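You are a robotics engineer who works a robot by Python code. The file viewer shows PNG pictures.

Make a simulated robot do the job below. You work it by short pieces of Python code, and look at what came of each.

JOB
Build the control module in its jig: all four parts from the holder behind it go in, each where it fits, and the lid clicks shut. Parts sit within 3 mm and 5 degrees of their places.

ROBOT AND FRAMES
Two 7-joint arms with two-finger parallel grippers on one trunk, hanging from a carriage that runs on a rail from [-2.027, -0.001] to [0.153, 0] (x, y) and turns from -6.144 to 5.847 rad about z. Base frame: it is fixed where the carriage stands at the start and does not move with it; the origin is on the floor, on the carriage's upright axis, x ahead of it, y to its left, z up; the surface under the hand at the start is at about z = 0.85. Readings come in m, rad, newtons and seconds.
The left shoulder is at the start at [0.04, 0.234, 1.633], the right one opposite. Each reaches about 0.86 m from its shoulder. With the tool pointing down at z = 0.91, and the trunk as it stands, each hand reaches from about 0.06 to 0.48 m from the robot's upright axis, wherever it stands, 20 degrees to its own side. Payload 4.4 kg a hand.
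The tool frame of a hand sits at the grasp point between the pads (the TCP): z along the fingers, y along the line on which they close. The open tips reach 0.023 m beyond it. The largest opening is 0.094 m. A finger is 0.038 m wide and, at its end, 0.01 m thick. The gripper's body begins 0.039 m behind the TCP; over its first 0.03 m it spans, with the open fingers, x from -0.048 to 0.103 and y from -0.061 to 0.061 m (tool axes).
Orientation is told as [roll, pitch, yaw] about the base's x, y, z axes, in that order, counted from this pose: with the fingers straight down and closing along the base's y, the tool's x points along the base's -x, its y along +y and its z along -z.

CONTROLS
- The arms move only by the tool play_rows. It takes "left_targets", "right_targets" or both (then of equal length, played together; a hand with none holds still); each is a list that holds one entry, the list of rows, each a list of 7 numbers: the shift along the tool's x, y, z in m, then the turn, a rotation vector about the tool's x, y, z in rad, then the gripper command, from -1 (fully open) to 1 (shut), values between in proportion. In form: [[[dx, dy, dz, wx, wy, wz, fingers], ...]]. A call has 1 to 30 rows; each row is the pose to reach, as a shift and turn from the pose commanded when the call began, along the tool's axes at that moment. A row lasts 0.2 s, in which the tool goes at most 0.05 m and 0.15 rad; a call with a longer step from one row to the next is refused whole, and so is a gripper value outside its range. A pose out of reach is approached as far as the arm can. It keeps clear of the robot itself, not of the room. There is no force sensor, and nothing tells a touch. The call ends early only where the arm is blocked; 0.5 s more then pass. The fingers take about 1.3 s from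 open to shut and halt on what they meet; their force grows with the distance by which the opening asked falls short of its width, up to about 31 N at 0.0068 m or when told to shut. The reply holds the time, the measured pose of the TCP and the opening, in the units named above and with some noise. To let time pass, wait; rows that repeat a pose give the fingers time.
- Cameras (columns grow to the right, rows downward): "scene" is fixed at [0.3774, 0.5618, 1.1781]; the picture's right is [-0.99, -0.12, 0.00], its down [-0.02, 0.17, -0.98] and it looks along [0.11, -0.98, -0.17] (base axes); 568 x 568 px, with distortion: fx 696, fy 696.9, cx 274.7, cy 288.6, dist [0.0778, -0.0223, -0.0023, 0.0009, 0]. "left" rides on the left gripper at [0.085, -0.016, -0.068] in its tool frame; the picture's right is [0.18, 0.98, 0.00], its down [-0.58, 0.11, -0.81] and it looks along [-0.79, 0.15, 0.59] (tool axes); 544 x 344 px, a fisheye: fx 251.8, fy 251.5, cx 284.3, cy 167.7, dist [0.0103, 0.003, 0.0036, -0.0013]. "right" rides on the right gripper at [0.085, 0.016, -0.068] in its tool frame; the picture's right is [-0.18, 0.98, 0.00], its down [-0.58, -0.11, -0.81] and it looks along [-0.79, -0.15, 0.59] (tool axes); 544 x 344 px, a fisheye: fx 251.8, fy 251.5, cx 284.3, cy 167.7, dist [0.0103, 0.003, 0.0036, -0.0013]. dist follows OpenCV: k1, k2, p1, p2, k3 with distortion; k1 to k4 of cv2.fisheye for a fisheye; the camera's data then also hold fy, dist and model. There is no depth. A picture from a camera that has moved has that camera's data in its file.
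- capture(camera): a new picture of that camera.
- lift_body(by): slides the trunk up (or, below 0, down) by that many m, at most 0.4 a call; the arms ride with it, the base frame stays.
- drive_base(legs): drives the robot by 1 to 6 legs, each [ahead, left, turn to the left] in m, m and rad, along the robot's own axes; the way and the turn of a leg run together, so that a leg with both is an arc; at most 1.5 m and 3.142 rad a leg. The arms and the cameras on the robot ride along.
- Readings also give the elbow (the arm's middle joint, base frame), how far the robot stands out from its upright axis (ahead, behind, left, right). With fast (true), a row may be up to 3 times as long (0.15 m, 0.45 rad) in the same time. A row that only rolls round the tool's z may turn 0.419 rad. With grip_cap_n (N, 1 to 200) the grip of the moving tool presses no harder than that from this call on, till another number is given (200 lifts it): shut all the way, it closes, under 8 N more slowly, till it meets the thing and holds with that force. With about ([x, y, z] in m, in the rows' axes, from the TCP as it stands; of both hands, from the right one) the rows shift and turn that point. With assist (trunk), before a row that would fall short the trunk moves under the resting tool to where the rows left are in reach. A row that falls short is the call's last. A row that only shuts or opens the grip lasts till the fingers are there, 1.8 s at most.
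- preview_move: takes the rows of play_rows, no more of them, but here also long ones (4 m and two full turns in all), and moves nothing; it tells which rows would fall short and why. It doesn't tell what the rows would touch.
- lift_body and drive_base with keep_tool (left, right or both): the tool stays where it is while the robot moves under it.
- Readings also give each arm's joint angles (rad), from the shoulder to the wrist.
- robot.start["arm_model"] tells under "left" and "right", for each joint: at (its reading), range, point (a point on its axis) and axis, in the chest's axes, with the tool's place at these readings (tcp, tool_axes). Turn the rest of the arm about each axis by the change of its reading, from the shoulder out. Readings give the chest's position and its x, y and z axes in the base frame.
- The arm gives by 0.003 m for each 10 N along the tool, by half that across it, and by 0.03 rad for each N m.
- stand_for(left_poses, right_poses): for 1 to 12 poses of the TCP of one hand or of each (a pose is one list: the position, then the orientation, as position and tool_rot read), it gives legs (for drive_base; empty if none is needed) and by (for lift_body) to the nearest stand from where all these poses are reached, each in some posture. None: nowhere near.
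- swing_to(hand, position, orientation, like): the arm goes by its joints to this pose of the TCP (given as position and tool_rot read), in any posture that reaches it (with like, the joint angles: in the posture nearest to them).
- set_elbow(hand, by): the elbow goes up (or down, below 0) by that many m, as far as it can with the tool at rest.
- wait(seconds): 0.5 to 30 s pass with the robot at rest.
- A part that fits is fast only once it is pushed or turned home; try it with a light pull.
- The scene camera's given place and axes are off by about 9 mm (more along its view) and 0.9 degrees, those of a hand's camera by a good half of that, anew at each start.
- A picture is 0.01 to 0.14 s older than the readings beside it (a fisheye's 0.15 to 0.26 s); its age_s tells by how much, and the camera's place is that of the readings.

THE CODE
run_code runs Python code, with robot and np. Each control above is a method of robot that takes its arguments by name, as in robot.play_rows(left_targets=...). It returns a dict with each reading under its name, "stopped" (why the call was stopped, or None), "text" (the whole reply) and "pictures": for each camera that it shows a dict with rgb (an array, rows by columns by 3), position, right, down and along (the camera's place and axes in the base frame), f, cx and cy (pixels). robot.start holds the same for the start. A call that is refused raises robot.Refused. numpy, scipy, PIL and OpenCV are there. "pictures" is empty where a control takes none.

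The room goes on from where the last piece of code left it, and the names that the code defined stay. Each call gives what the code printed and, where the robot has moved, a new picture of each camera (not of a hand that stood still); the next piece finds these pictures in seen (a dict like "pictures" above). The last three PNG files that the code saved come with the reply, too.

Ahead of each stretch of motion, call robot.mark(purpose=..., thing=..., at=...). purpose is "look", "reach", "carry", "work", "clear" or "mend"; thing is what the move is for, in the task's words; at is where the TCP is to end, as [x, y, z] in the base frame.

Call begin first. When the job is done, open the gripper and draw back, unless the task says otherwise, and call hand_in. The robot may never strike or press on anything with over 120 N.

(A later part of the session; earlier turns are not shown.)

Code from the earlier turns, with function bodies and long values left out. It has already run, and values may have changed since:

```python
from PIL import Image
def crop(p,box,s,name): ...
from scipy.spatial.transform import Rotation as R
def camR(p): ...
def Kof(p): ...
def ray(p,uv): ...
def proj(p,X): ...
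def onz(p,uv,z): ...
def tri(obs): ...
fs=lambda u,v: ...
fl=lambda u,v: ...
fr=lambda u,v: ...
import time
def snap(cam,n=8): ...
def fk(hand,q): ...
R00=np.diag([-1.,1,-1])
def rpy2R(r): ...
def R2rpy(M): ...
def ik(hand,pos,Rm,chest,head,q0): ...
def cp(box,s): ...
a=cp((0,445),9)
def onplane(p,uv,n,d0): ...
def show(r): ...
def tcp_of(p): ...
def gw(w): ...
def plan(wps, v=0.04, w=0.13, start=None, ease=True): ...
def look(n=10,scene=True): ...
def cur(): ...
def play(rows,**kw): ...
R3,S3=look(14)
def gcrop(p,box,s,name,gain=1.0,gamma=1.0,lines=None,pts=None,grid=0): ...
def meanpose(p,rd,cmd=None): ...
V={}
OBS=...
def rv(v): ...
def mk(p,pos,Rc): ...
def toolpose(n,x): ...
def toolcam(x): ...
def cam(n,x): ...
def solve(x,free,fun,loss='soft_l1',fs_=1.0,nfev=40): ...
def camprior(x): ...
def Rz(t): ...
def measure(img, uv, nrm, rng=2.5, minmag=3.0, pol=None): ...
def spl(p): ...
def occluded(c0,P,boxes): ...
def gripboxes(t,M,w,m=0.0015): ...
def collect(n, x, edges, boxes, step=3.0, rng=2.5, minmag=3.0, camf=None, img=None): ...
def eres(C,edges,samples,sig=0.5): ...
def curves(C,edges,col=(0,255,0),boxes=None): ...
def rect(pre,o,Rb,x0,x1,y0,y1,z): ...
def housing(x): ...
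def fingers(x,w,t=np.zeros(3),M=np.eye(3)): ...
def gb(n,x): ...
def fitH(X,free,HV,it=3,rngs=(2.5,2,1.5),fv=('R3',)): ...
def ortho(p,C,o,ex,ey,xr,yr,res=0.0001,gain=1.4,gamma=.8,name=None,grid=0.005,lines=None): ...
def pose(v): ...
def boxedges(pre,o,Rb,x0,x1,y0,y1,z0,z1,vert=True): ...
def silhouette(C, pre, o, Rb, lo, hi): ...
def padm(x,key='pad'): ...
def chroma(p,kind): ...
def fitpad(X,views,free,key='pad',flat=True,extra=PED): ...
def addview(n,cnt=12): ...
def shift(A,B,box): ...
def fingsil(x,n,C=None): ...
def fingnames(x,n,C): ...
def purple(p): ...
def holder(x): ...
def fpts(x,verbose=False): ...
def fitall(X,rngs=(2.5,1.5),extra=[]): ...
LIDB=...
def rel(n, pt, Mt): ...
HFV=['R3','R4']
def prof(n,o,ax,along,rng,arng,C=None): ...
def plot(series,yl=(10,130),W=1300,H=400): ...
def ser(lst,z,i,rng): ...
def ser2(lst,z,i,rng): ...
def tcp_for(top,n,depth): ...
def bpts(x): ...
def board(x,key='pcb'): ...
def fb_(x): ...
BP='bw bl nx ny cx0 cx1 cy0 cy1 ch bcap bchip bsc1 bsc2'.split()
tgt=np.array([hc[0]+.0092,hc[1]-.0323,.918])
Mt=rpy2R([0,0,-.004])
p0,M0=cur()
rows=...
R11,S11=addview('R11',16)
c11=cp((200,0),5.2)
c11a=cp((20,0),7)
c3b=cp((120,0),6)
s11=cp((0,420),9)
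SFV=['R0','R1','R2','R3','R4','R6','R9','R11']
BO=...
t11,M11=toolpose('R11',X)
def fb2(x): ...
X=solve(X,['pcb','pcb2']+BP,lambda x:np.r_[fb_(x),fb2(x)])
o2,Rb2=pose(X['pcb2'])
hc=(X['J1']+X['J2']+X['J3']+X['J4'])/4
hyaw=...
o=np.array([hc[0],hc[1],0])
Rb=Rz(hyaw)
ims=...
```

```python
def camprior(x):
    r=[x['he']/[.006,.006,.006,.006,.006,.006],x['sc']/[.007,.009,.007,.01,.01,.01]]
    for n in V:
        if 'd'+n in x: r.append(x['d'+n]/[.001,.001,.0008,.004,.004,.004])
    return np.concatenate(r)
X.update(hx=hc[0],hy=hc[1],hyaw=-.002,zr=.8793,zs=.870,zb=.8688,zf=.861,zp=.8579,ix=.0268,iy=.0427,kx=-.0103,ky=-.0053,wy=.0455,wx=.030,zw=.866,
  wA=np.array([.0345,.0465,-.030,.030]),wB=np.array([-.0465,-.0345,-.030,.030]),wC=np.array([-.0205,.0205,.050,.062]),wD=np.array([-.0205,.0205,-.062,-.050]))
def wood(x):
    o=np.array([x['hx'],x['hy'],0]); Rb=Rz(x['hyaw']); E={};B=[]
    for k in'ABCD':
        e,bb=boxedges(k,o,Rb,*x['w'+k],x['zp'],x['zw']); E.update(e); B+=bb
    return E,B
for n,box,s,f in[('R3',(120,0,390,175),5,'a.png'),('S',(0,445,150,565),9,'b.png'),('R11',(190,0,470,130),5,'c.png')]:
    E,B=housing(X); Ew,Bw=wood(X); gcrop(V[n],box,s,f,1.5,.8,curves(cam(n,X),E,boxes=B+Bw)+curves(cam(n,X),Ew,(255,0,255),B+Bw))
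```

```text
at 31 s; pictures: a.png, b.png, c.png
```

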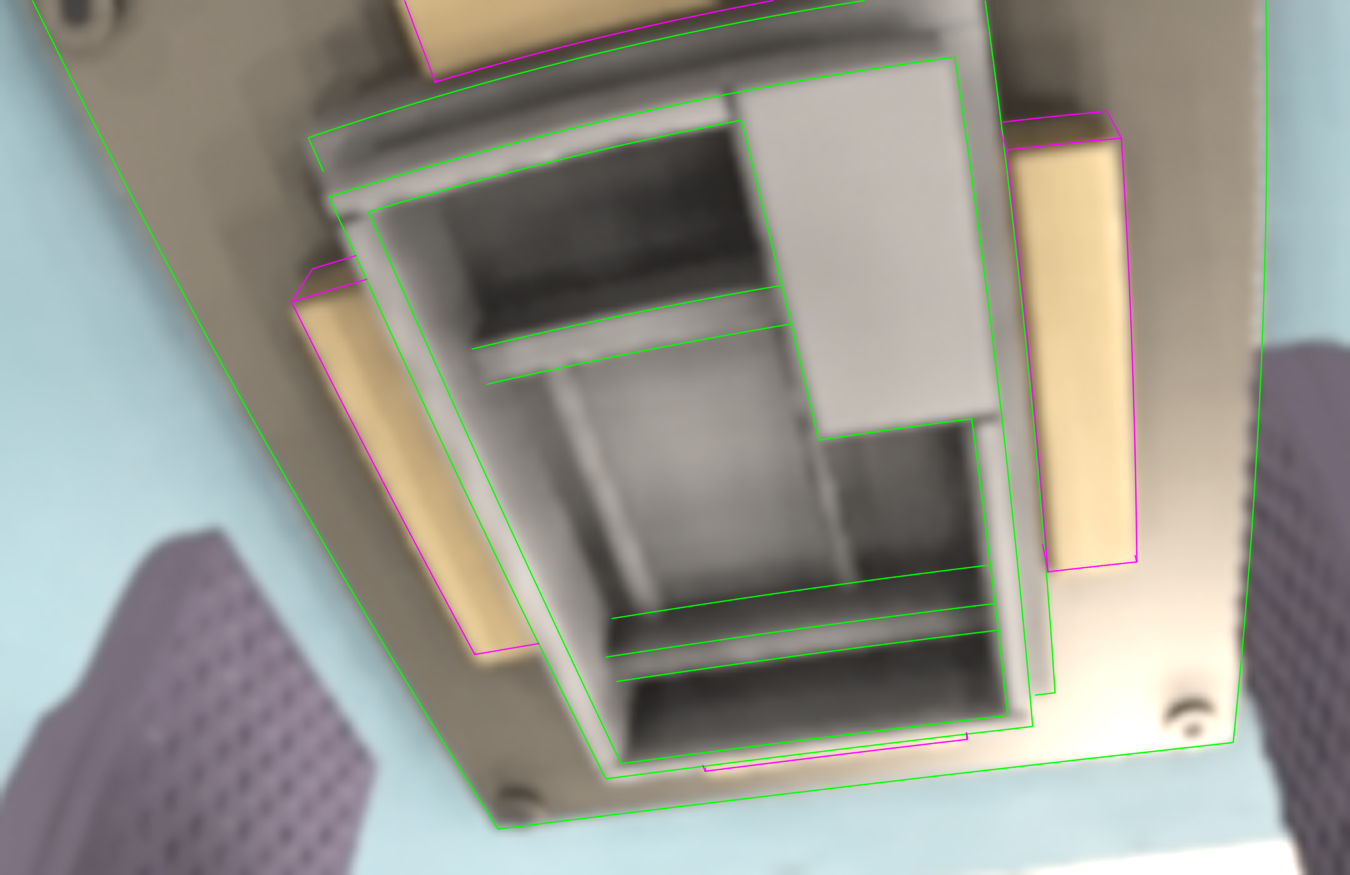

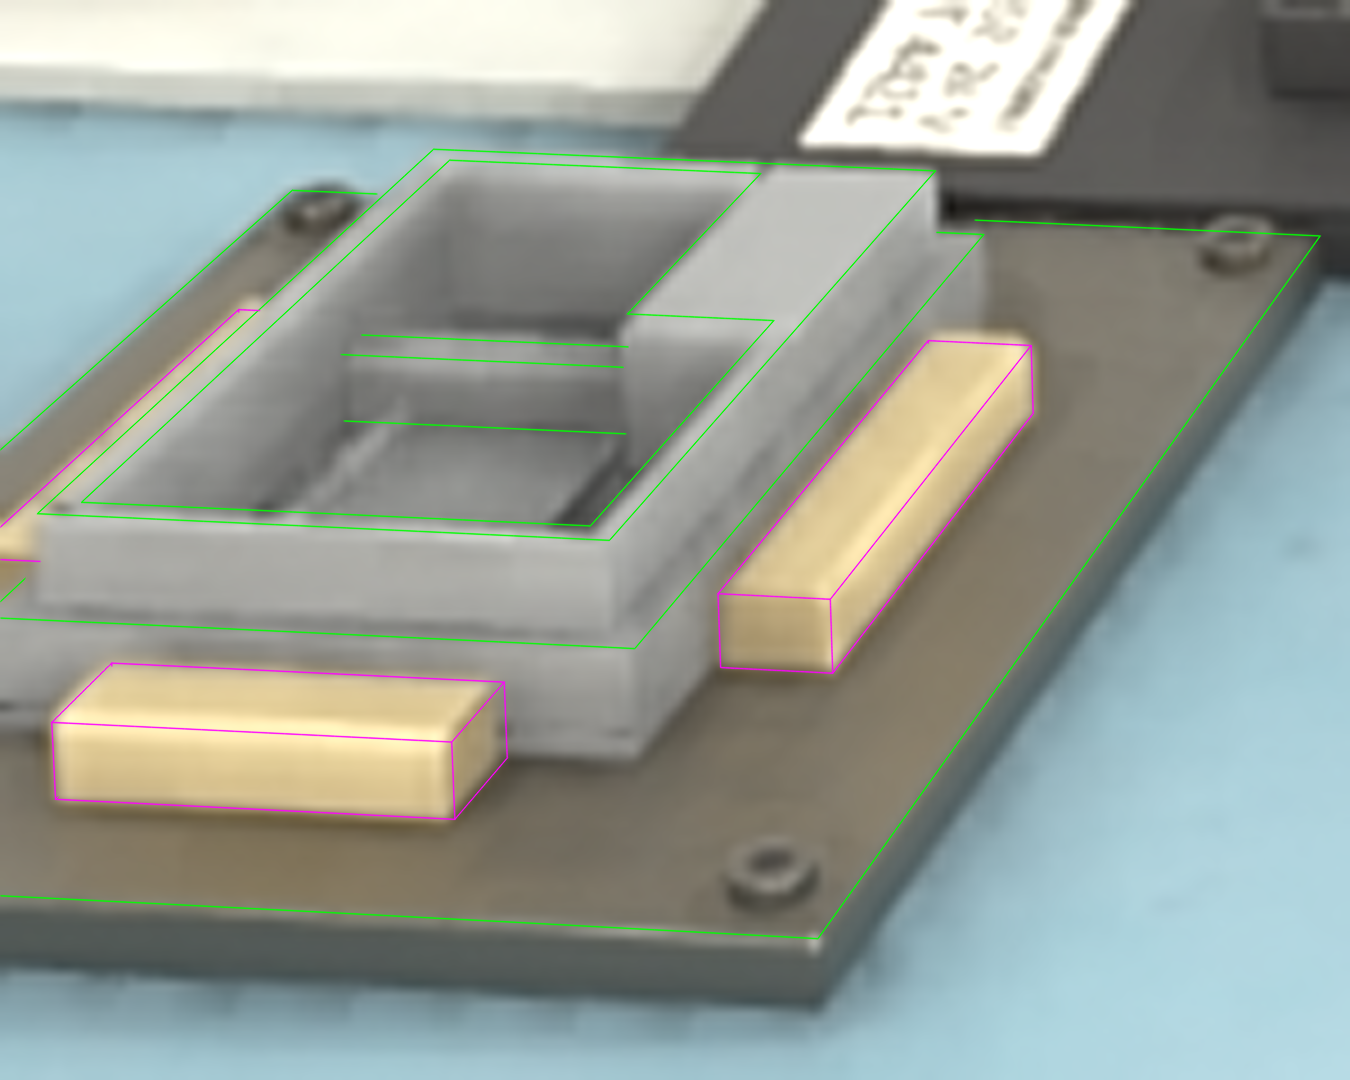

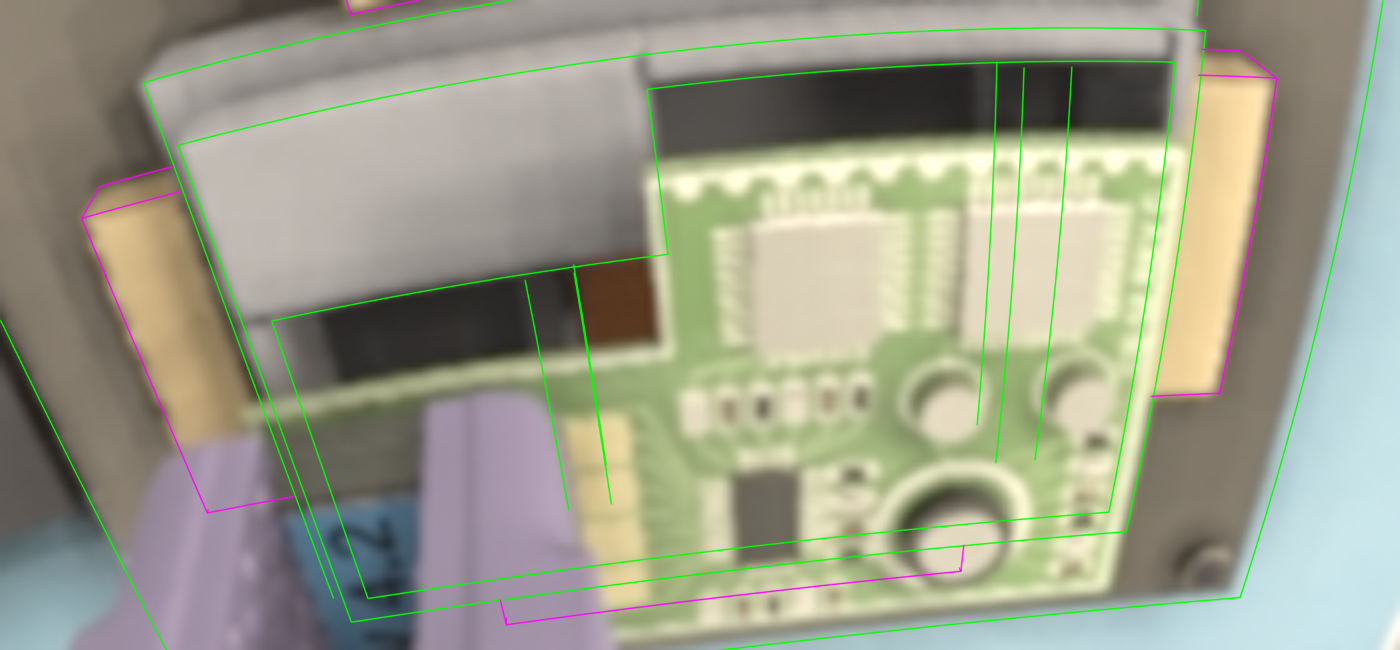

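```python
def rsil(cpos,pre,box,r,levels='TV'):
    o,Rb,lo,hi=box; lo=np.array(lo,float); hi=np.array(hi,float); c=(cpos-o)@Rb; out={}
    for ax in range(3):
        i,j=[k for k in range(3) if k!=ax]
        for si in(-1,1):
            for sj in(-1,1):
                lv='V' if ax==2 else('T' if sj>0 else'B')
                if lv not in levels: continue
                key=(pre,ax,si,sj); out[key]=None
    return out
def silkeys(cpos,pre,box,levels):
    o,Rb,lo,hi=box; c=(cpos-o)@Rb; K=[]
    vis=lambda a_,s:(c[a_]>hi[a_]) if s>0 else (c[a_]<lo[a_])
    for ax in range(3):
        i,j=[k for k in range(3) if k!=ax]
        for si in(-1,1):
            for sj in(-1,1):
                lv='V' if ax==2 else('T' if sj>0 else'B')
                if lv in levels and vis(i,si)!=vis(j,sj): K.append((pre,ax,si,sj))
    return K
def siledge(cpos,key,box,r):
    _,ax,si,sj=key; o,Rb,lo,hi=box; c=(cpos-o)@Rb; i,j=[k for k in range(3) if k!=ax]
    pi=(hi[i]-r) if si>0 else (lo[i]+r); pj=(hi[j]-r) if sj>0 else (lo[j]+r)
    di,dj=pi-c[i],pj-c[j]; nn=(di*di+dj*dj)**.5; ni,nj=-dj/nn,di/nn
    if ni*si+nj*sj<0: ni,nj=-ni,-nj
    A=np.zeros(3); A[i]=pi+r*ni; A[j]=pj+r*nj; B=A.copy(); A[ax]=lo[ax]; B[ax]=hi[ax]
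    return o+Rb@A,o+Rb@B
X.update(wi=.0345,wo=.0465,wl=.0305,vi=.050,vo=.062,vl=.0205,rw=.001,rh=.0007,hox=0.,hoy=0.)
def jig(x):
    o=np.array([x['hx'],x['hy'],0]); Rb=Rz(x['hyaw']); o2=o+[x['hox'],x['hoy'],0]
    wx,wy,ix,iy,zr,kx,ky,zb,zp,zw,rh,rw,bx,by,zs=[x[k] for k in'wx wy ix iy zr kx ky zb zp zw rh rw bx by zs'.split()]
    b=lambda o,x0,x1,y0,y1,z0,z1:(o,Rb,[x0,y0,z0],[x1,y1,z1])
    return {'plate':(b(o,-x['px'],x['px'],-x['py'],x['py'],zp-.006,zp),rh,'T'),
     'A':(b(o,x['wi'],x['wo'],-x['wl'],x['wl'],zp,zw),rw,'TV'),'B':(b(o,-x['wo'],-x['wi'],-x['wl'],x['wl'],zp,zw),rw,'TV'),
     'C':(b(o,-x['vl'],x['vl'],x['vi'],x['vo'],zp,zw),rw,'TV'),'D':(b(o,-x['vl'],x['vl'],-x['vo'],-x['vi'],zp,zw),rw,'TV'),
     'key':(b(o2,-wx,kx,-wy,ky,zp,zr),rh,'TV'),'w-y':(b(o2,kx,wx,-wy,-iy,zp,zr),rh,'T'),'w+y':(b(o2,-wx,wx,iy,wy,zp,zr),rh,'T'),'w-x':(b(o2,-wx,-ix,ky,iy,zp,zr),rh,'T'),'w+x':(b(o2,ix,wx,-iy,iy,zp,zr),rh,'T'),
     'r1':(b(o2,kx,ix,x['r1a'],x['r1b'],zp,zb),.0004,'T'),'r2':(b(o2,-ix,ix,x['r2a'],x['r2b'],zp,zb),.0004,'T'),
     's-x':(b(o2,-bx,-ix,-by,by,zp,zs),rh,'T'),'s+x':(b(o2,ix,bx,-by,by,zp,zs),rh,'T'),'s-y':(b(o2,-bx,bx,-by,-iy,zp,zs),rh,'T'),'s+y':(b(o2,-bx,bx,iy,by,zp,zs),rh,'T')}
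def sil_all(cpos,G,keys=None):
    if keys is None: keys=[k for nm,(bx_,r,lv) in G.items() for k in silkeys(cpos,nm,bx_,lv)]
    return {k:siledge(cpos,k,G[k[0]][0],G[k[0]][1]) for k in keys}
def jigkeys(cpos,G):
    K=[k for nm,(bx_,r,lv) in G.items() for k in silkeys(cpos,nm,bx_,lv)]
    ok=[]
    for k in K:
        nm,ax,si,sj=k
        if nm in('w-y','w+y','r1','r2') and ax!=0: continue
        if nm in('w-x','w+x') and ax!=1: continue
        if nm[0]=='s' and not((nm[2]=='x' and ax==1 or nm[2]=='y' and ax==0) and si==(1 if nm[1]=='+' else -1)): continue
        if nm=='key' and ax==2: continue
        ok.append(k)
    return ok
OCC={}
def occ_for(n,x):
    m=V[n].get('hand',n); B=[]
    if n!='S': B+=gripboxes(*toolpose(m,x),V[m]['w'],.002)
    return B+OCC.get(m,[])
for n in('R6','R7'): t_,M_=toolpose(n,X); OCC[n]=[(t_,M_,[-.015,-.014,.017],[.033,.014,.028])]
OCC['R8']=[(np.array([.6631,-.06,0]),np.eye(3),[-.008,-.0135,.86],[.020,.033,.871])]
o2,Rb2=pose(X['pcb2']); OCC['R11']=[(o2,Rb2,[-.027,-.006,-.003],[.028,.044,.002]),(o2,Rb2,[-.0105,-.044,-.003],[.028,.044,.002])]
JV=['S','R1','R2','R3','R6','R7','R8','R11']
JP='hx hy hyaw wx wy ix iy zr kx ky zb zp zw bx by zs px py wi wo wl vi vo vl r1a r1b r2a r2b hox hoy'.split()
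def jigsamples(X,n,rng):
    C=cam(n,X); G=jig(X); E=sil_all(C['position'],G,jigkeys(C['position'],G))
    Bx=[(o,Rb,np.array(lo)+.0005,np.array(hi)-.0005) for (o,Rb,lo,hi),_,_ in G.values()]
    return collect(n,X,E,Bx+occ_for(n,X)+LIDB[:1]*(n in('S','R2') or n[0]=='S')*0,rng=rng,step=4,minmag=4)
def jigres(x,n,sm,G=None,sig=.4):
    C=cam(n,x); G=G or jig(x); return eres(C,sil_all(C['position'],G,[s[0] for s in sm]),sm,sig)
def fitall2(X,rngs=(2.,1.5)):
    for rng in rngs:
        CS=cam('S',X); SFm={}
        for n in SFV:
            E,B=fingnames(X,n,CS); SFm[n]=collect('S'+n,X,E,B,step=3,rng=rng,camf=CS)
        FM={n:collect(n,X,fingers(X,V[n]['w']),[],rng=rng,camf=toolcam(X)) for n in HFV}
        JM={n:jigsamples(X,n,rng) for n in JV}
        def fun(x):
            CS=cam('S',x); tc=toolcam(x); G=jig(x)
            return np.concatenate([fpts(x)*.8,camprior(x),[(x['fw']-.019)/.001,(x['fz']-.023)/.0003,x['fo']/.0004,(x['ft']-.0098)/.0004,x['hox']/.0005,x['hoy']/.0005]]
              +[eres(CS,fingsil(x,n)[0],SFm[n],.5) for n in SFV]+[eres(tc,fingers(x,V[n]['w']),FM[n],.4) for n in HFV]+[jigres(x,n,JM[n],G,.7 if n in('R1','R2') else .4) for n in JV])
        X=solve(X,['he','sc','fw','fz','fo','ft']+JP+['d'+n for n in V if n[0]=='R']+list(OBS),fun,fs_=1.5,nfev=6)
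    return X,JM
t0=time.time(); X,JM=fitall2(X); print(time.time()-t0); fpts(X,True)
for k in ['he','sc']+['d'+n for n in V if n[0]=='R']: print(k,np.round(X[k]*1000,2),X['_sd'][k].round(1))
print({k:round(float(X[k])*1000,2) for k in JP+['fw','fz','fo','ft']})
def showjig(n,box,s,f,extra=[],gain=1.5):
    C=cam(n,X); G=jig(X); gcrop(V[n],box,s,f,gain,.8,curves(C,sil_all(C['position'],G,[q[0] for q in JM[n]]))+extra,np.concatenate([q[2] for q in JM[n]]))
showjig('R3',(120,0,390,175),5,'a.png'); showjig('S',(0,445,150,565),9,'b.png'); showjig('R11',(190,0,470,130),5,'c.png')
```

```text
29.107760667800903
R0 rms 0.41
R1 rms 0.49
R2 rms 0.47
R3 rms 0.38
S rms 0.39
R4 rms 0.32
R5 rms 0.29
R6 rms 0.44
R9 rms 0.34
R11 rms 0.43
he [-8.13  5.93  1.53 -0.53  2.39  5.74] [0.3 0.2 0.4 1.9 1.7 1.3]
sc [-0.94 -1.75 -1.05  9.98  1.25  2.76] [1.5 1.5 1.7 1.8 1.7 1.6]
dR0 [-1.09 -0.49  2.92 -3.34  3.26  2.85] [0.8 1.  2.5 3.4 3.4 2.9]
dR1 [-0.98  0.43 -1.17  1.89 -3.56  4.6 ] [0.6 0.9 0.7 2.5 2.3 2.6]
dR2 [-0.22 -0.03  0.06  0.79  0.34  0.23] [0.4 0.7 0.6 2.4 2.3 1.9]
dR3 [ 0.89 -0.04 -0.27 -1.94  5.2  -2.75] [0.4 0.4 0.4 2.2 2.2 1.9]
dR4 [-0.51  0.59 -1.25  2.81 -0.99  1.54] [0.4 0.6 0.5 4.  2.4 2.4]
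dR5 [ 0.17  0.46 -0.55  0.09  1.34 -2.67] [0.6 0.6 0.5 3.7 2.8 2.8]
dR6 [ 0.48 -0.31  0.28  2.51 -4.08  0.82] [0.4 0.5 0.4 2.4 2.2 2. ]
dR7 [ 0.76 -0.39  0.19 -0.2  -3.44  3.41] [0.4 0.4 0.4 2.2 2.2 2.1]
dR8 [ 0.07 -0.15  1.   -0.45 -0.86  0.22] [0.4 0.5 0.4 2.2 2.2 2. ]
dR9 [-0.45  2.12  0.31  1.46 -1.33  0.91] [0.5 0.7 0.5 3.8 3.6 3.4]
dR10 [-0.  0.  0. -0. -0. -0.] [1.  1.  0.8 4.  4.  4. ]
dR11 [ 0.8  -2.16  2.34  7.5  -5.96  0.53] [0.4 0.5 0.4 3.  3.5 2.1]
{'hx': 663.64, 'hy': -59.57, 'hyaw': -0.92, 'wx': 30.3, 'wy': 45.65, 'ix': 27.4, 'iy': 42.31, 'zr': 878.96, 'kx': -10.79, 'ky': -4.64, 'zb': 869.71, 'zp': 858.78, 'zw': 867.28, 'bx': 33.91, 'by': 48.44, 'zs': 871.77, 'px': 64.53, 'py': 79.05, 'wi': 35.98, 'wo': 46.24, 'wl': 32.49, 'vi': 51.02, 'vo': 62.18, 'vl': 20.17, 'r1a': -19.22, 'r1b': -14.69, 'r2a': -117351.19, 'r2b': 36.6, 'hox': 0.26, 'hoy': -0.33, 'fw': 18.8, 'fz': 23.03, 'fo': 0.76, 'ft': 10.55}
at 31 s; pictures: a.png, b.png, c.png
```

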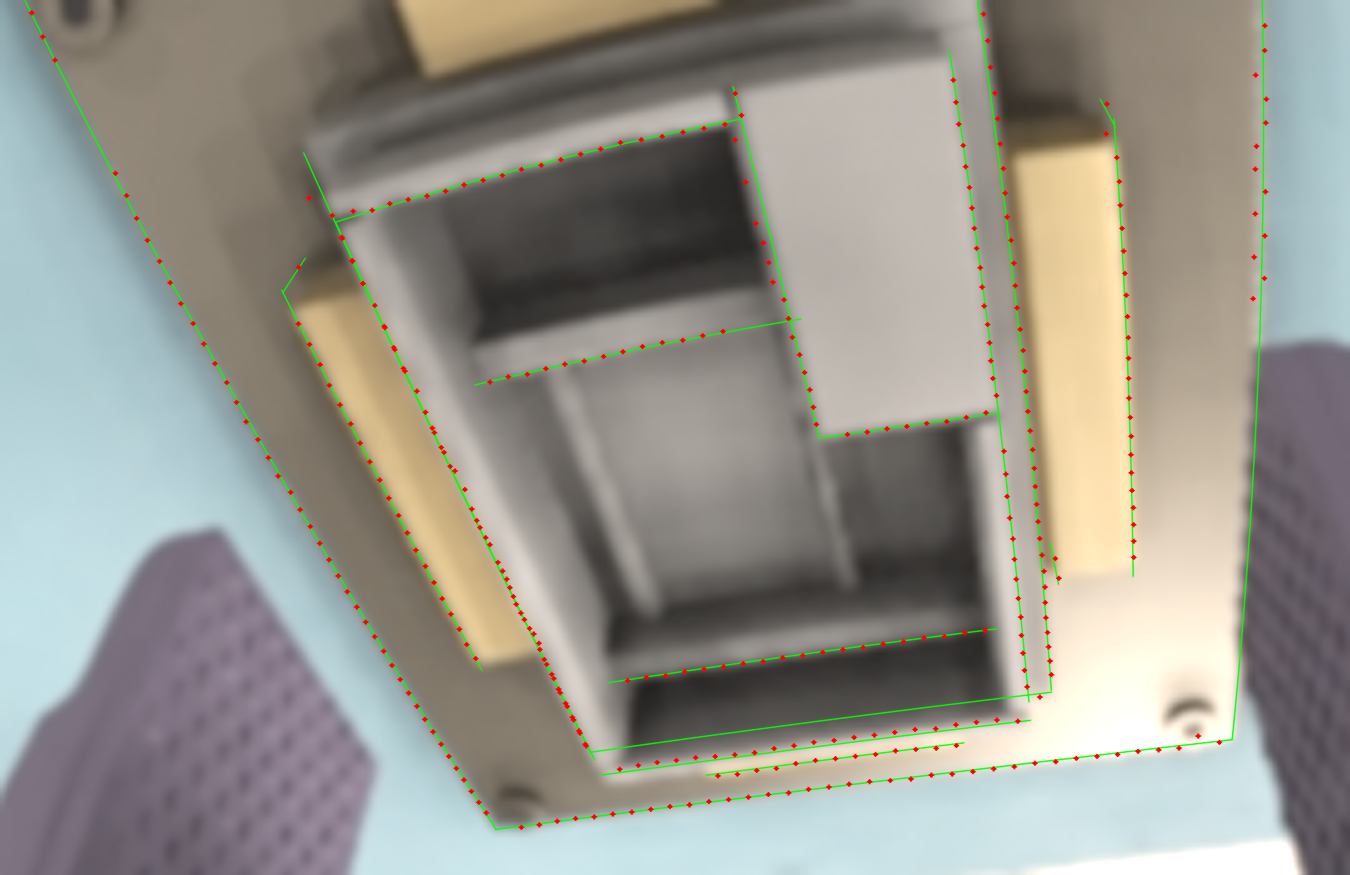

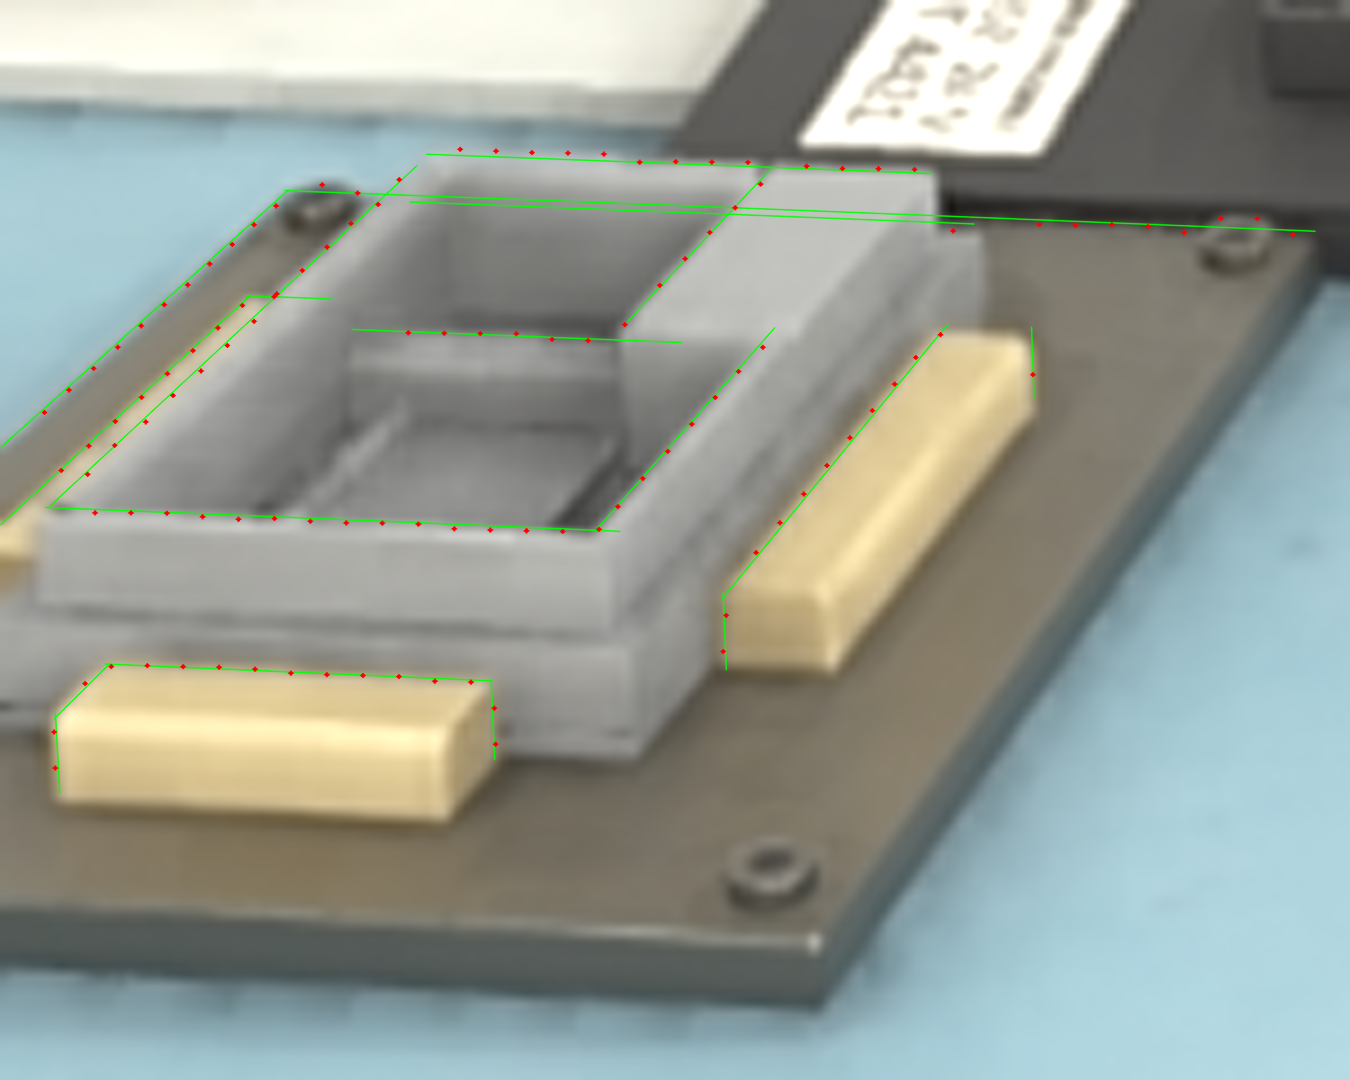

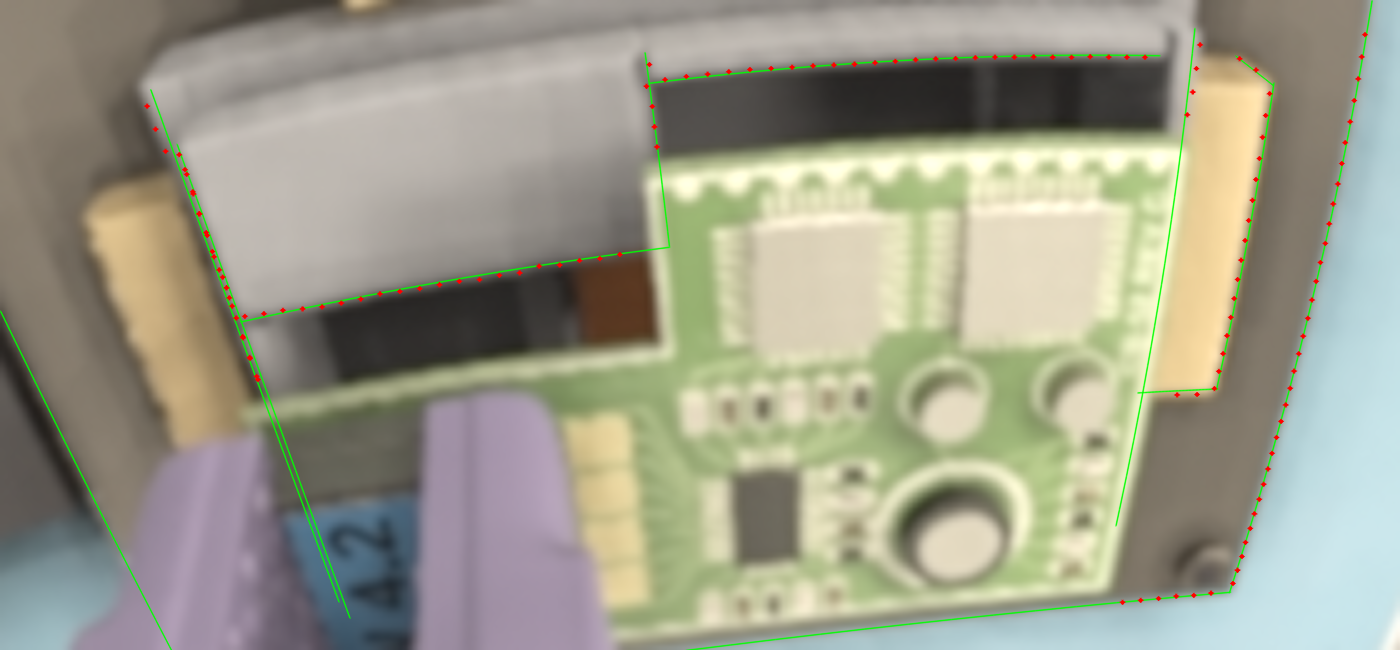

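```python
X.update(r2a=.032,wl=.031,wi=.035,vi=.0505,by=.0495,zs=.8705,hox=0.,hoy=0.)
PRI=dict(r2a=(.032,.0005),r1a=(-.0192,.0005),wl=(.031,.001),wi=(.035,.001),vi=(.0505,.001),vl=(.0205,.001),hox=(0,.0003),hoy=(0,.0003))
_cp=camprior
def camprior(x): return np.r_[_cp(x),[(x[k]-m)/s for k,(m,s) in PRI.items()],(x['bx']-x['wx']-.004)/.0005,(x['by']-x['wy']-x['bx']+x['wx'])/.0002,(x['wx']-x['ix']-x['wy']+x['iy'])/.0002]
t0=time.time(); X,JM=fitall2(X,(2.5,2,1.5)); print(time.time()-t0); fpts(X,True)
for k in ['he','sc']+['d'+n for n in V if n[0]=='R']: print(k,np.round(X[k]*1000,2),X['_sd'][k].round(1))
print({k:round(float(X[k])*1000,2) for k in JP+['fw','fz','fo','ft']})
X=solve(X,['pcb','pcb2']+BP,lambda x:np.r_[fb_(x),fb2(x)])
print('pcb2',X['pcb2']*1000-np.array([X['hx']+X['hox'],X['hy']+X['hoy'],0,0,0,X['hyaw']])*1000); print(np.round(fb2(X)*.4,1))
t11,M11=toolpose('R11',X); o2,Rb2=pose(X['pcb2']); print('in tool',M11.T@(o2-t11),R.from_matrix(M11.T@Rb2@R00).as_rotvec())
E,B,P=board(X,'pcb2')
showjig('R11',(190,0,470,130),5,'a.png',curves(cam('R11',X),E,(0,0,255),B))
Ef,Bf=fingnames(X,'R11',cam('S',X))
gcrop(S11,(0,420,130,550),9,'b.png',1.4,.9,curves(cam('S',X),E,(0,0,255),B+Bf)+curves(cam('S',X),Ef,boxes=Bf)+curves(cam('S',X),housing(X)[0],(255,0,0),housing(X)[1]+OCC['R11']))
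```

```text
69.79717421531677
R0 rms 0.41
R1 rms 0.47
R2 rms 0.48
R3 rms 0.36
S rms 0.37
R4 rms 0.32
R5 rms 0.28
R6 rms 0.39
R9 rms 0.34
R11 rms 0.47
he [-8.24  6.06  1.31  1.12  1.22  5.84] [0.2 0.2 0.4 1.8 1.7 1.3]
sc [-0.04 -2.66 -0.23  8.99  1.77  0.77] [1.4 1.4 1.7 1.7 1.7 1.5]
dR0 [-0.39 -0.43  0.03 -2.46 -0.16  3.16] [0.7 0.9 0.8 3.3 2.3 2.9]
dR1 [-0.43  0.39 -1.35  3.26 -2.79  4.38] [0.5 0.8 0.6 2.3 2.3 2.5]
dR2 [ 0.01  0.07 -0.13  1.21  0.18 -0.04] [0.4 0.6 0.6 2.4 2.3 1.9]
dR3 [ 0.7   0.04 -0.02 -5.16  8.21 -3.45] [0.4 0.4 0.4 2.3 2.2 1.9]
dR4 [-0.54  0.48 -1.41  2.67 -0.24  1.53] [0.4 0.6 0.5 3.9 2.4 2.4]
dR5 [ 0.06  0.37 -0.71  0.04  1.99 -2.52] [0.6 0.6 0.5 3.7 2.9 2.8]
dR6 [ 0.26 -0.21  0.42  0.94 -3.67 -0.61] [0.4 0.4 0.4 2.3 2.2 1.9]
dR7 [ 0.59 -0.58  0.28 -0.41 -1.7   0.94] [0.4 0.4 0.4 2.2 2.1 1.9]
dR8 [-0.32 -0.09  1.08 -0.34 -1.62  1.35] [0.4 0.4 0.4 2.2 2.1 2. ]
dR9 [-0.53  2.    0.03  1.48 -1.4   0.79] [0.5 0.7 0.5 3.8 3.6 3.4]
dR10 [ 0. -0.  0. -0.  0. -0.] [1.  1.  0.8 4.  4.  4. ]
dR11 [ 0.66 -2.14  2.13  7.59 -5.34  0.56] [0.4 0.5 0.4 2.6 3.1 2. ]
{'hx': 663.35, 'hy': -59.57, 'hyaw': -2.28, 'wx': 30.37, 'wy': 45.29, 'ix': 27.28, 'iy': 41.9, 'zr': 879.01, 'kx': -10.8, 'ky': -4.23, 'zb': 869.44, 'zp': 858.53, 'zw': 867.38, 'bx': 33.93, 'by': 48.06, 'zs': 871.78, 'px': 64.7, 'py': 79.24, 'wi': 35.09, 'wo': 46.31, 'wl': 30.64, 'vi': 51.2, 'vo': 61.88, 'vl': 20.62, 'r1a': -19.29, 'r1b': -14.17, 'r2a': 32.0, 'r2b': 37.26, 'hox': 0.23, 'hoy': -0.73, 'fw': 18.78, 'fz': 23.03, 'fo': 0.78, 'ft': 10.54}
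pcb2 [  1.7392  -2.3274 891.0347  -0.5355  -6.4803   0.4687]
[-0.1 -0.2 -0.3 -1.  -0.4 -0.1  0.2 -1.2  0.1 -0.1 -0.1 -0.1  0.1 -0.   0.2 -0.1  0.1 -0.3 -0.3 -0.1 -0.1 -1.1 -1.9 -0.4 -1.2 -0.1 -1.5 -0.2 -0.8 -0.6 -0.5
 -0.2 -0.4 -0.  -0.6 -0.2 -0.5 -0.5]
in tool [0.0084 0.0323 0.0276] [ 0.0049 -0.0034 -0.0026]
at 31 s; pictures: a.png, b.png
```

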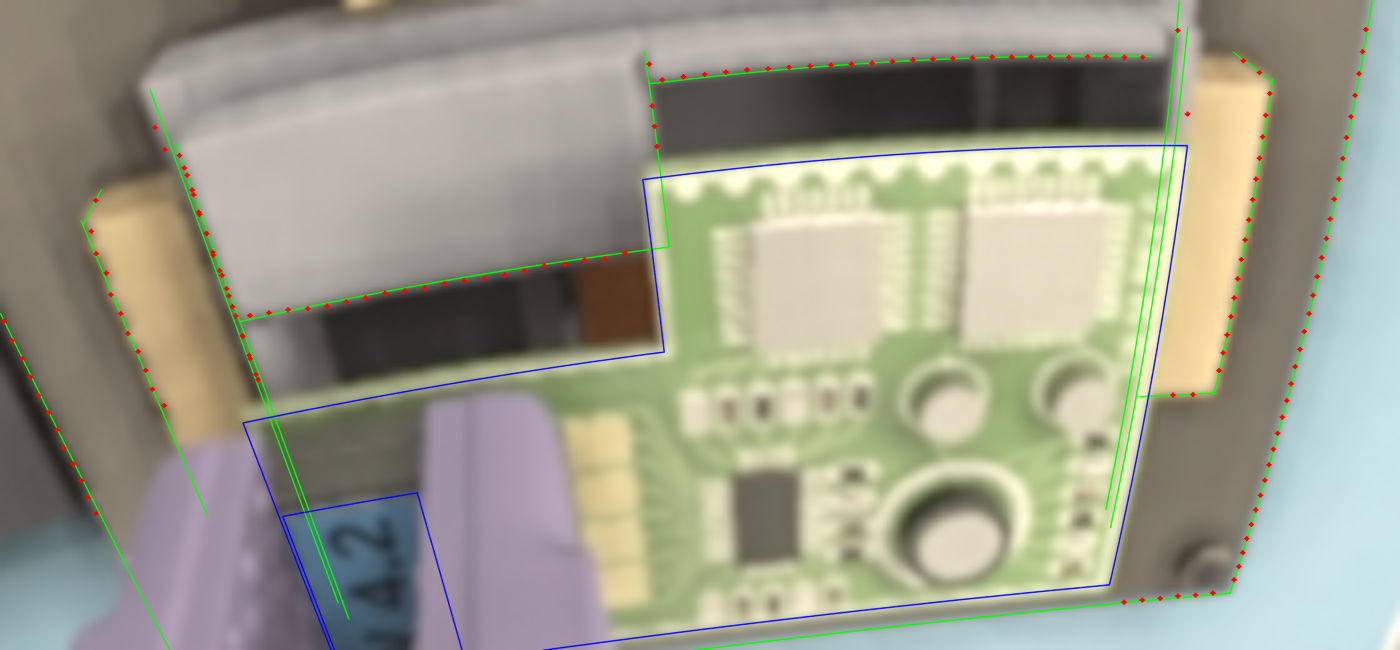

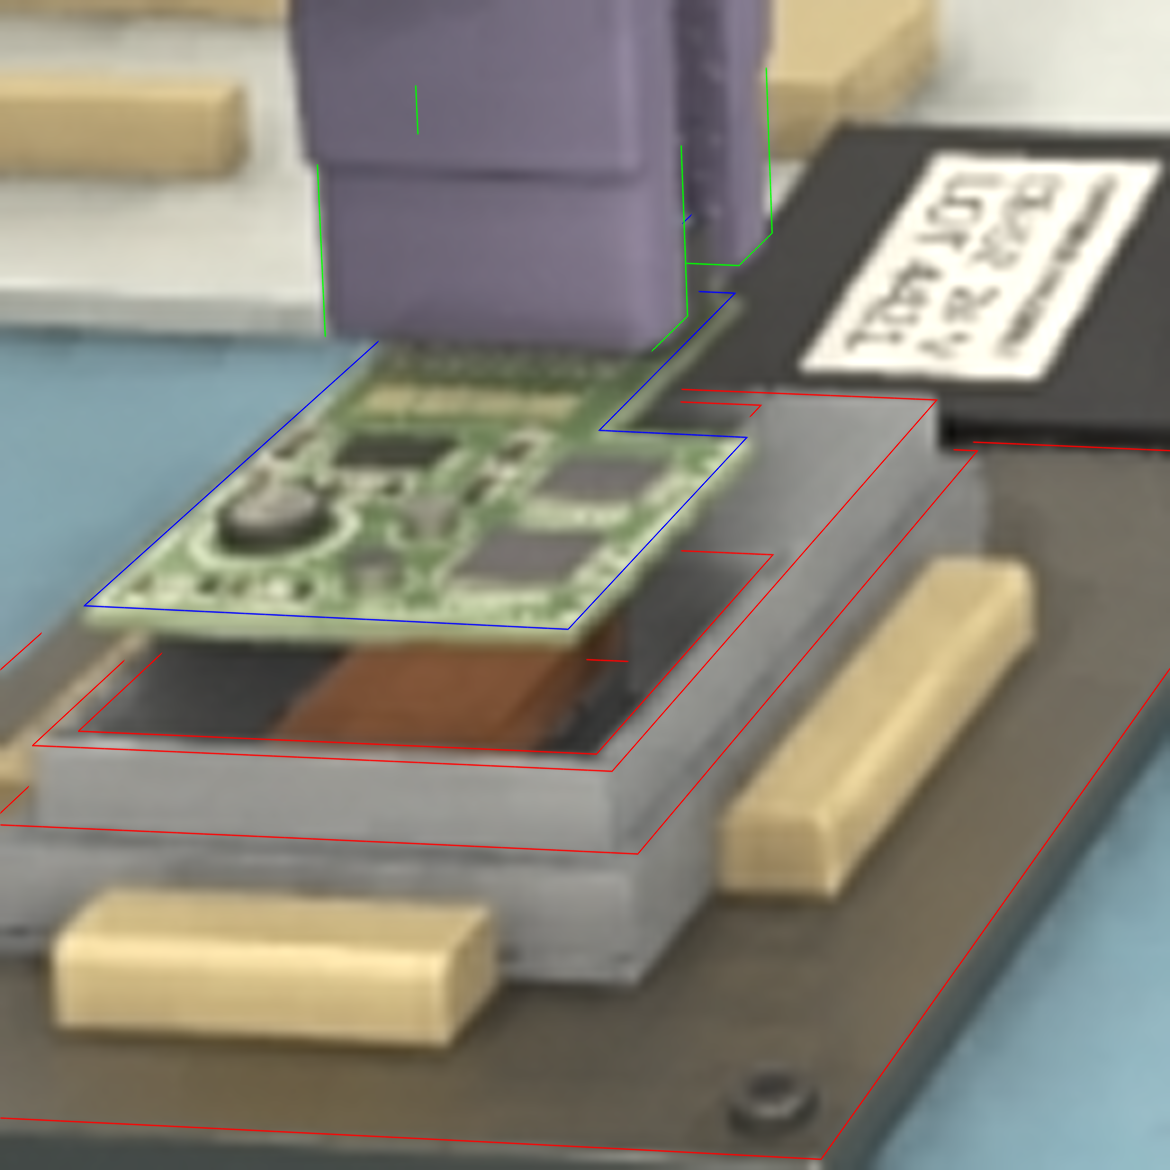

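```python
p0,M0=cur()
r=play(plan([(p0+[-.0019,.0029,-.007],M0,1.,.0036)],ease=False))
R12,S12=addview('R12',20)
X['dR12']=X['dR11'].copy()
gcrop(R12,(200,0,460,170),5.2,'a.png',1.4,.85)
gcrop(S12,(0,440,110,550),11,'b.png',1.4,.9)
```

```text
stopped None | t 31.8 | pos [0.6694, -0.0903, 0.9101] rot [-0.001, 0.002, -0.004] w 0.0131 | elbow [0.4058, -0.2654, 1.1469] q [0.23, 0.305, -0.387, 1.304, 0.37, -1.424, 0.623]
cmd [ 0.6707 -0.09    0.911 ] [-0.     0.    -0.004] | read-cmd mm [-1.3 -0.3 -0.9] cam-cmd mm [nan nan nan] chest [0.1492, 0.0004, 1.4935]
tcp [ 0.6695 -0.0883  0.9104] [-0.0016  0.0025 -0.0029]
R12 mean-cmd mm [-1.3  0.7 -0.7] rot mrad [-1.3  2.2  0.5]
at 32 s; pictures: scene, right, a.png, b.png
```

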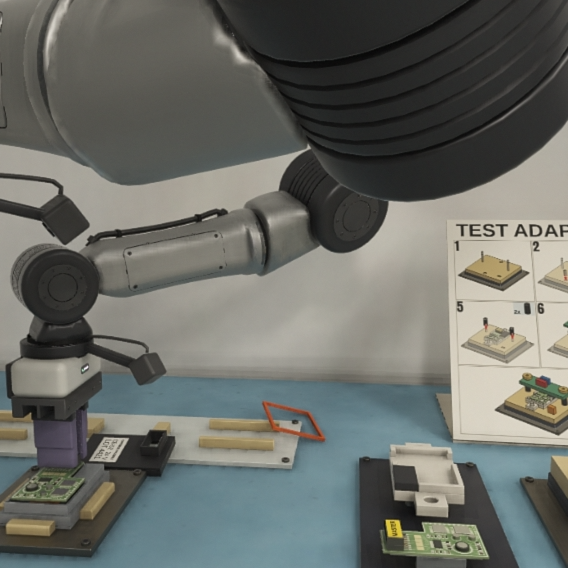

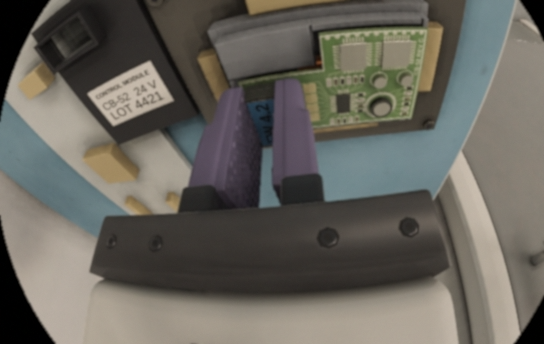

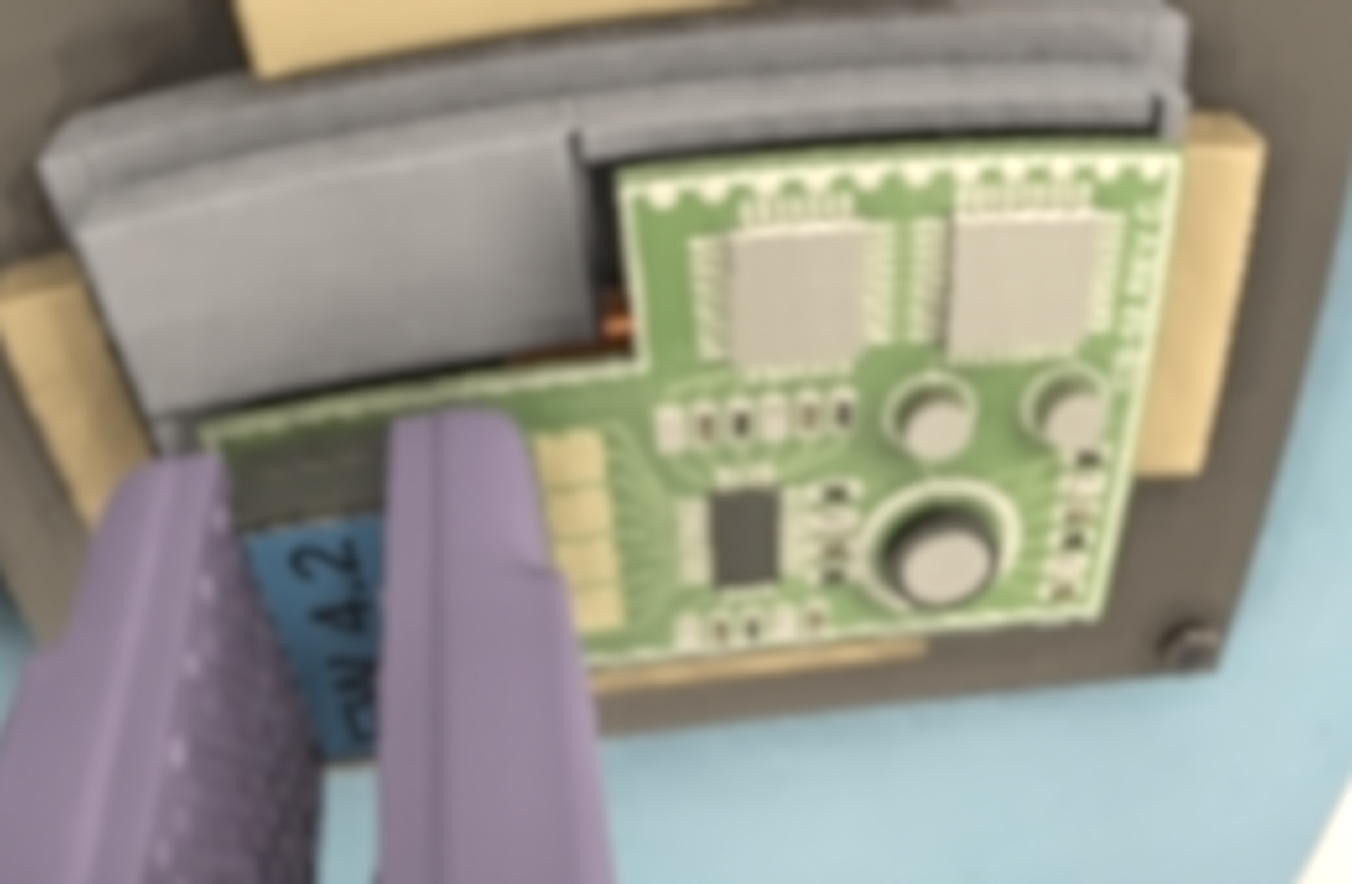

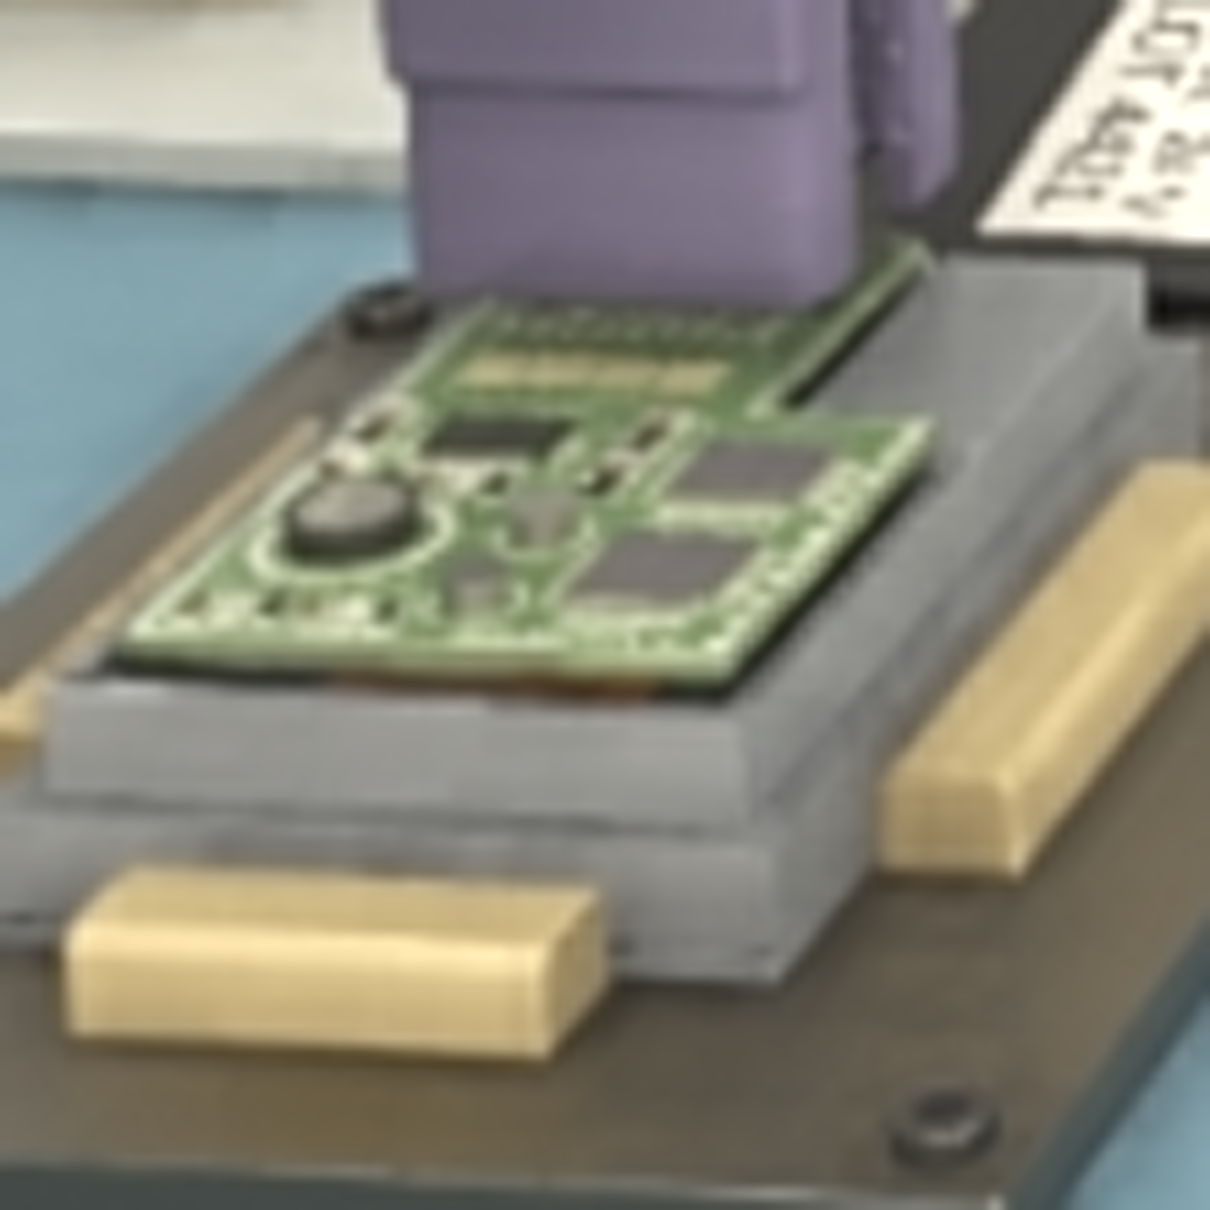

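```python
TC=toolcam(X); zb_=.0276
# board axes in the tool frame: x = -tool x, y = tool y
ob=np.array([.0084,.0323,zb_]); ex_=np.array([-1.,0,0]); ey_=np.array([0,1.,0])
ims=[ortho(R12,TC,ob+[0,0,dz],ex_,ey_,(-.036,.032),(-.05,.05),.0001,1.4,.85) for dz in(0,.0040)]
Image.fromarray(np.hstack(ims)).save('a.png')
def tser(n,dz,ax,al,rng,ar,lab):
    s,v=prof(n,ob+[0,0,dz],ax,al,rng,ar,C=TC); return (s,v.mean(1),lab+' dz%g'%(dz*1000))
Image.fromarray(np.vstack([
 plot([tser('R12',dz,ex_,ey_,(-.035,-.018),ar,'x gap y%s'%(ar,)) for dz in(.0018,.004) for ar in((.002,.012),(.028,.038))],(0,200),H=300),
 plot([tser('R12',dz,ex_,ey_,(-.018,-.001),ar,'key x gap y%s'%(ar,)) for dz in(.0018,.004) for ar in((-.036,-.028),(-.022,-.016))],(0,200),H=300),
 plot([tser('R12',dz,ey_,ex_,(-.013,.004),(-.024,-.018),'key y gap') for dz in(0,.004)],(0,200),H=300),
 plot([tser('R12',0,ey_,ex_,(.034,.051),(-.02,-.01),'board +y'),tser('R12',.004,ey_,ex_,(.034,.051),(-.0295,-.026),'wall +y')],(0,200),H=300)])).save('b.png')
```

```text
at 32 s; pictures: a.png, b.png
```

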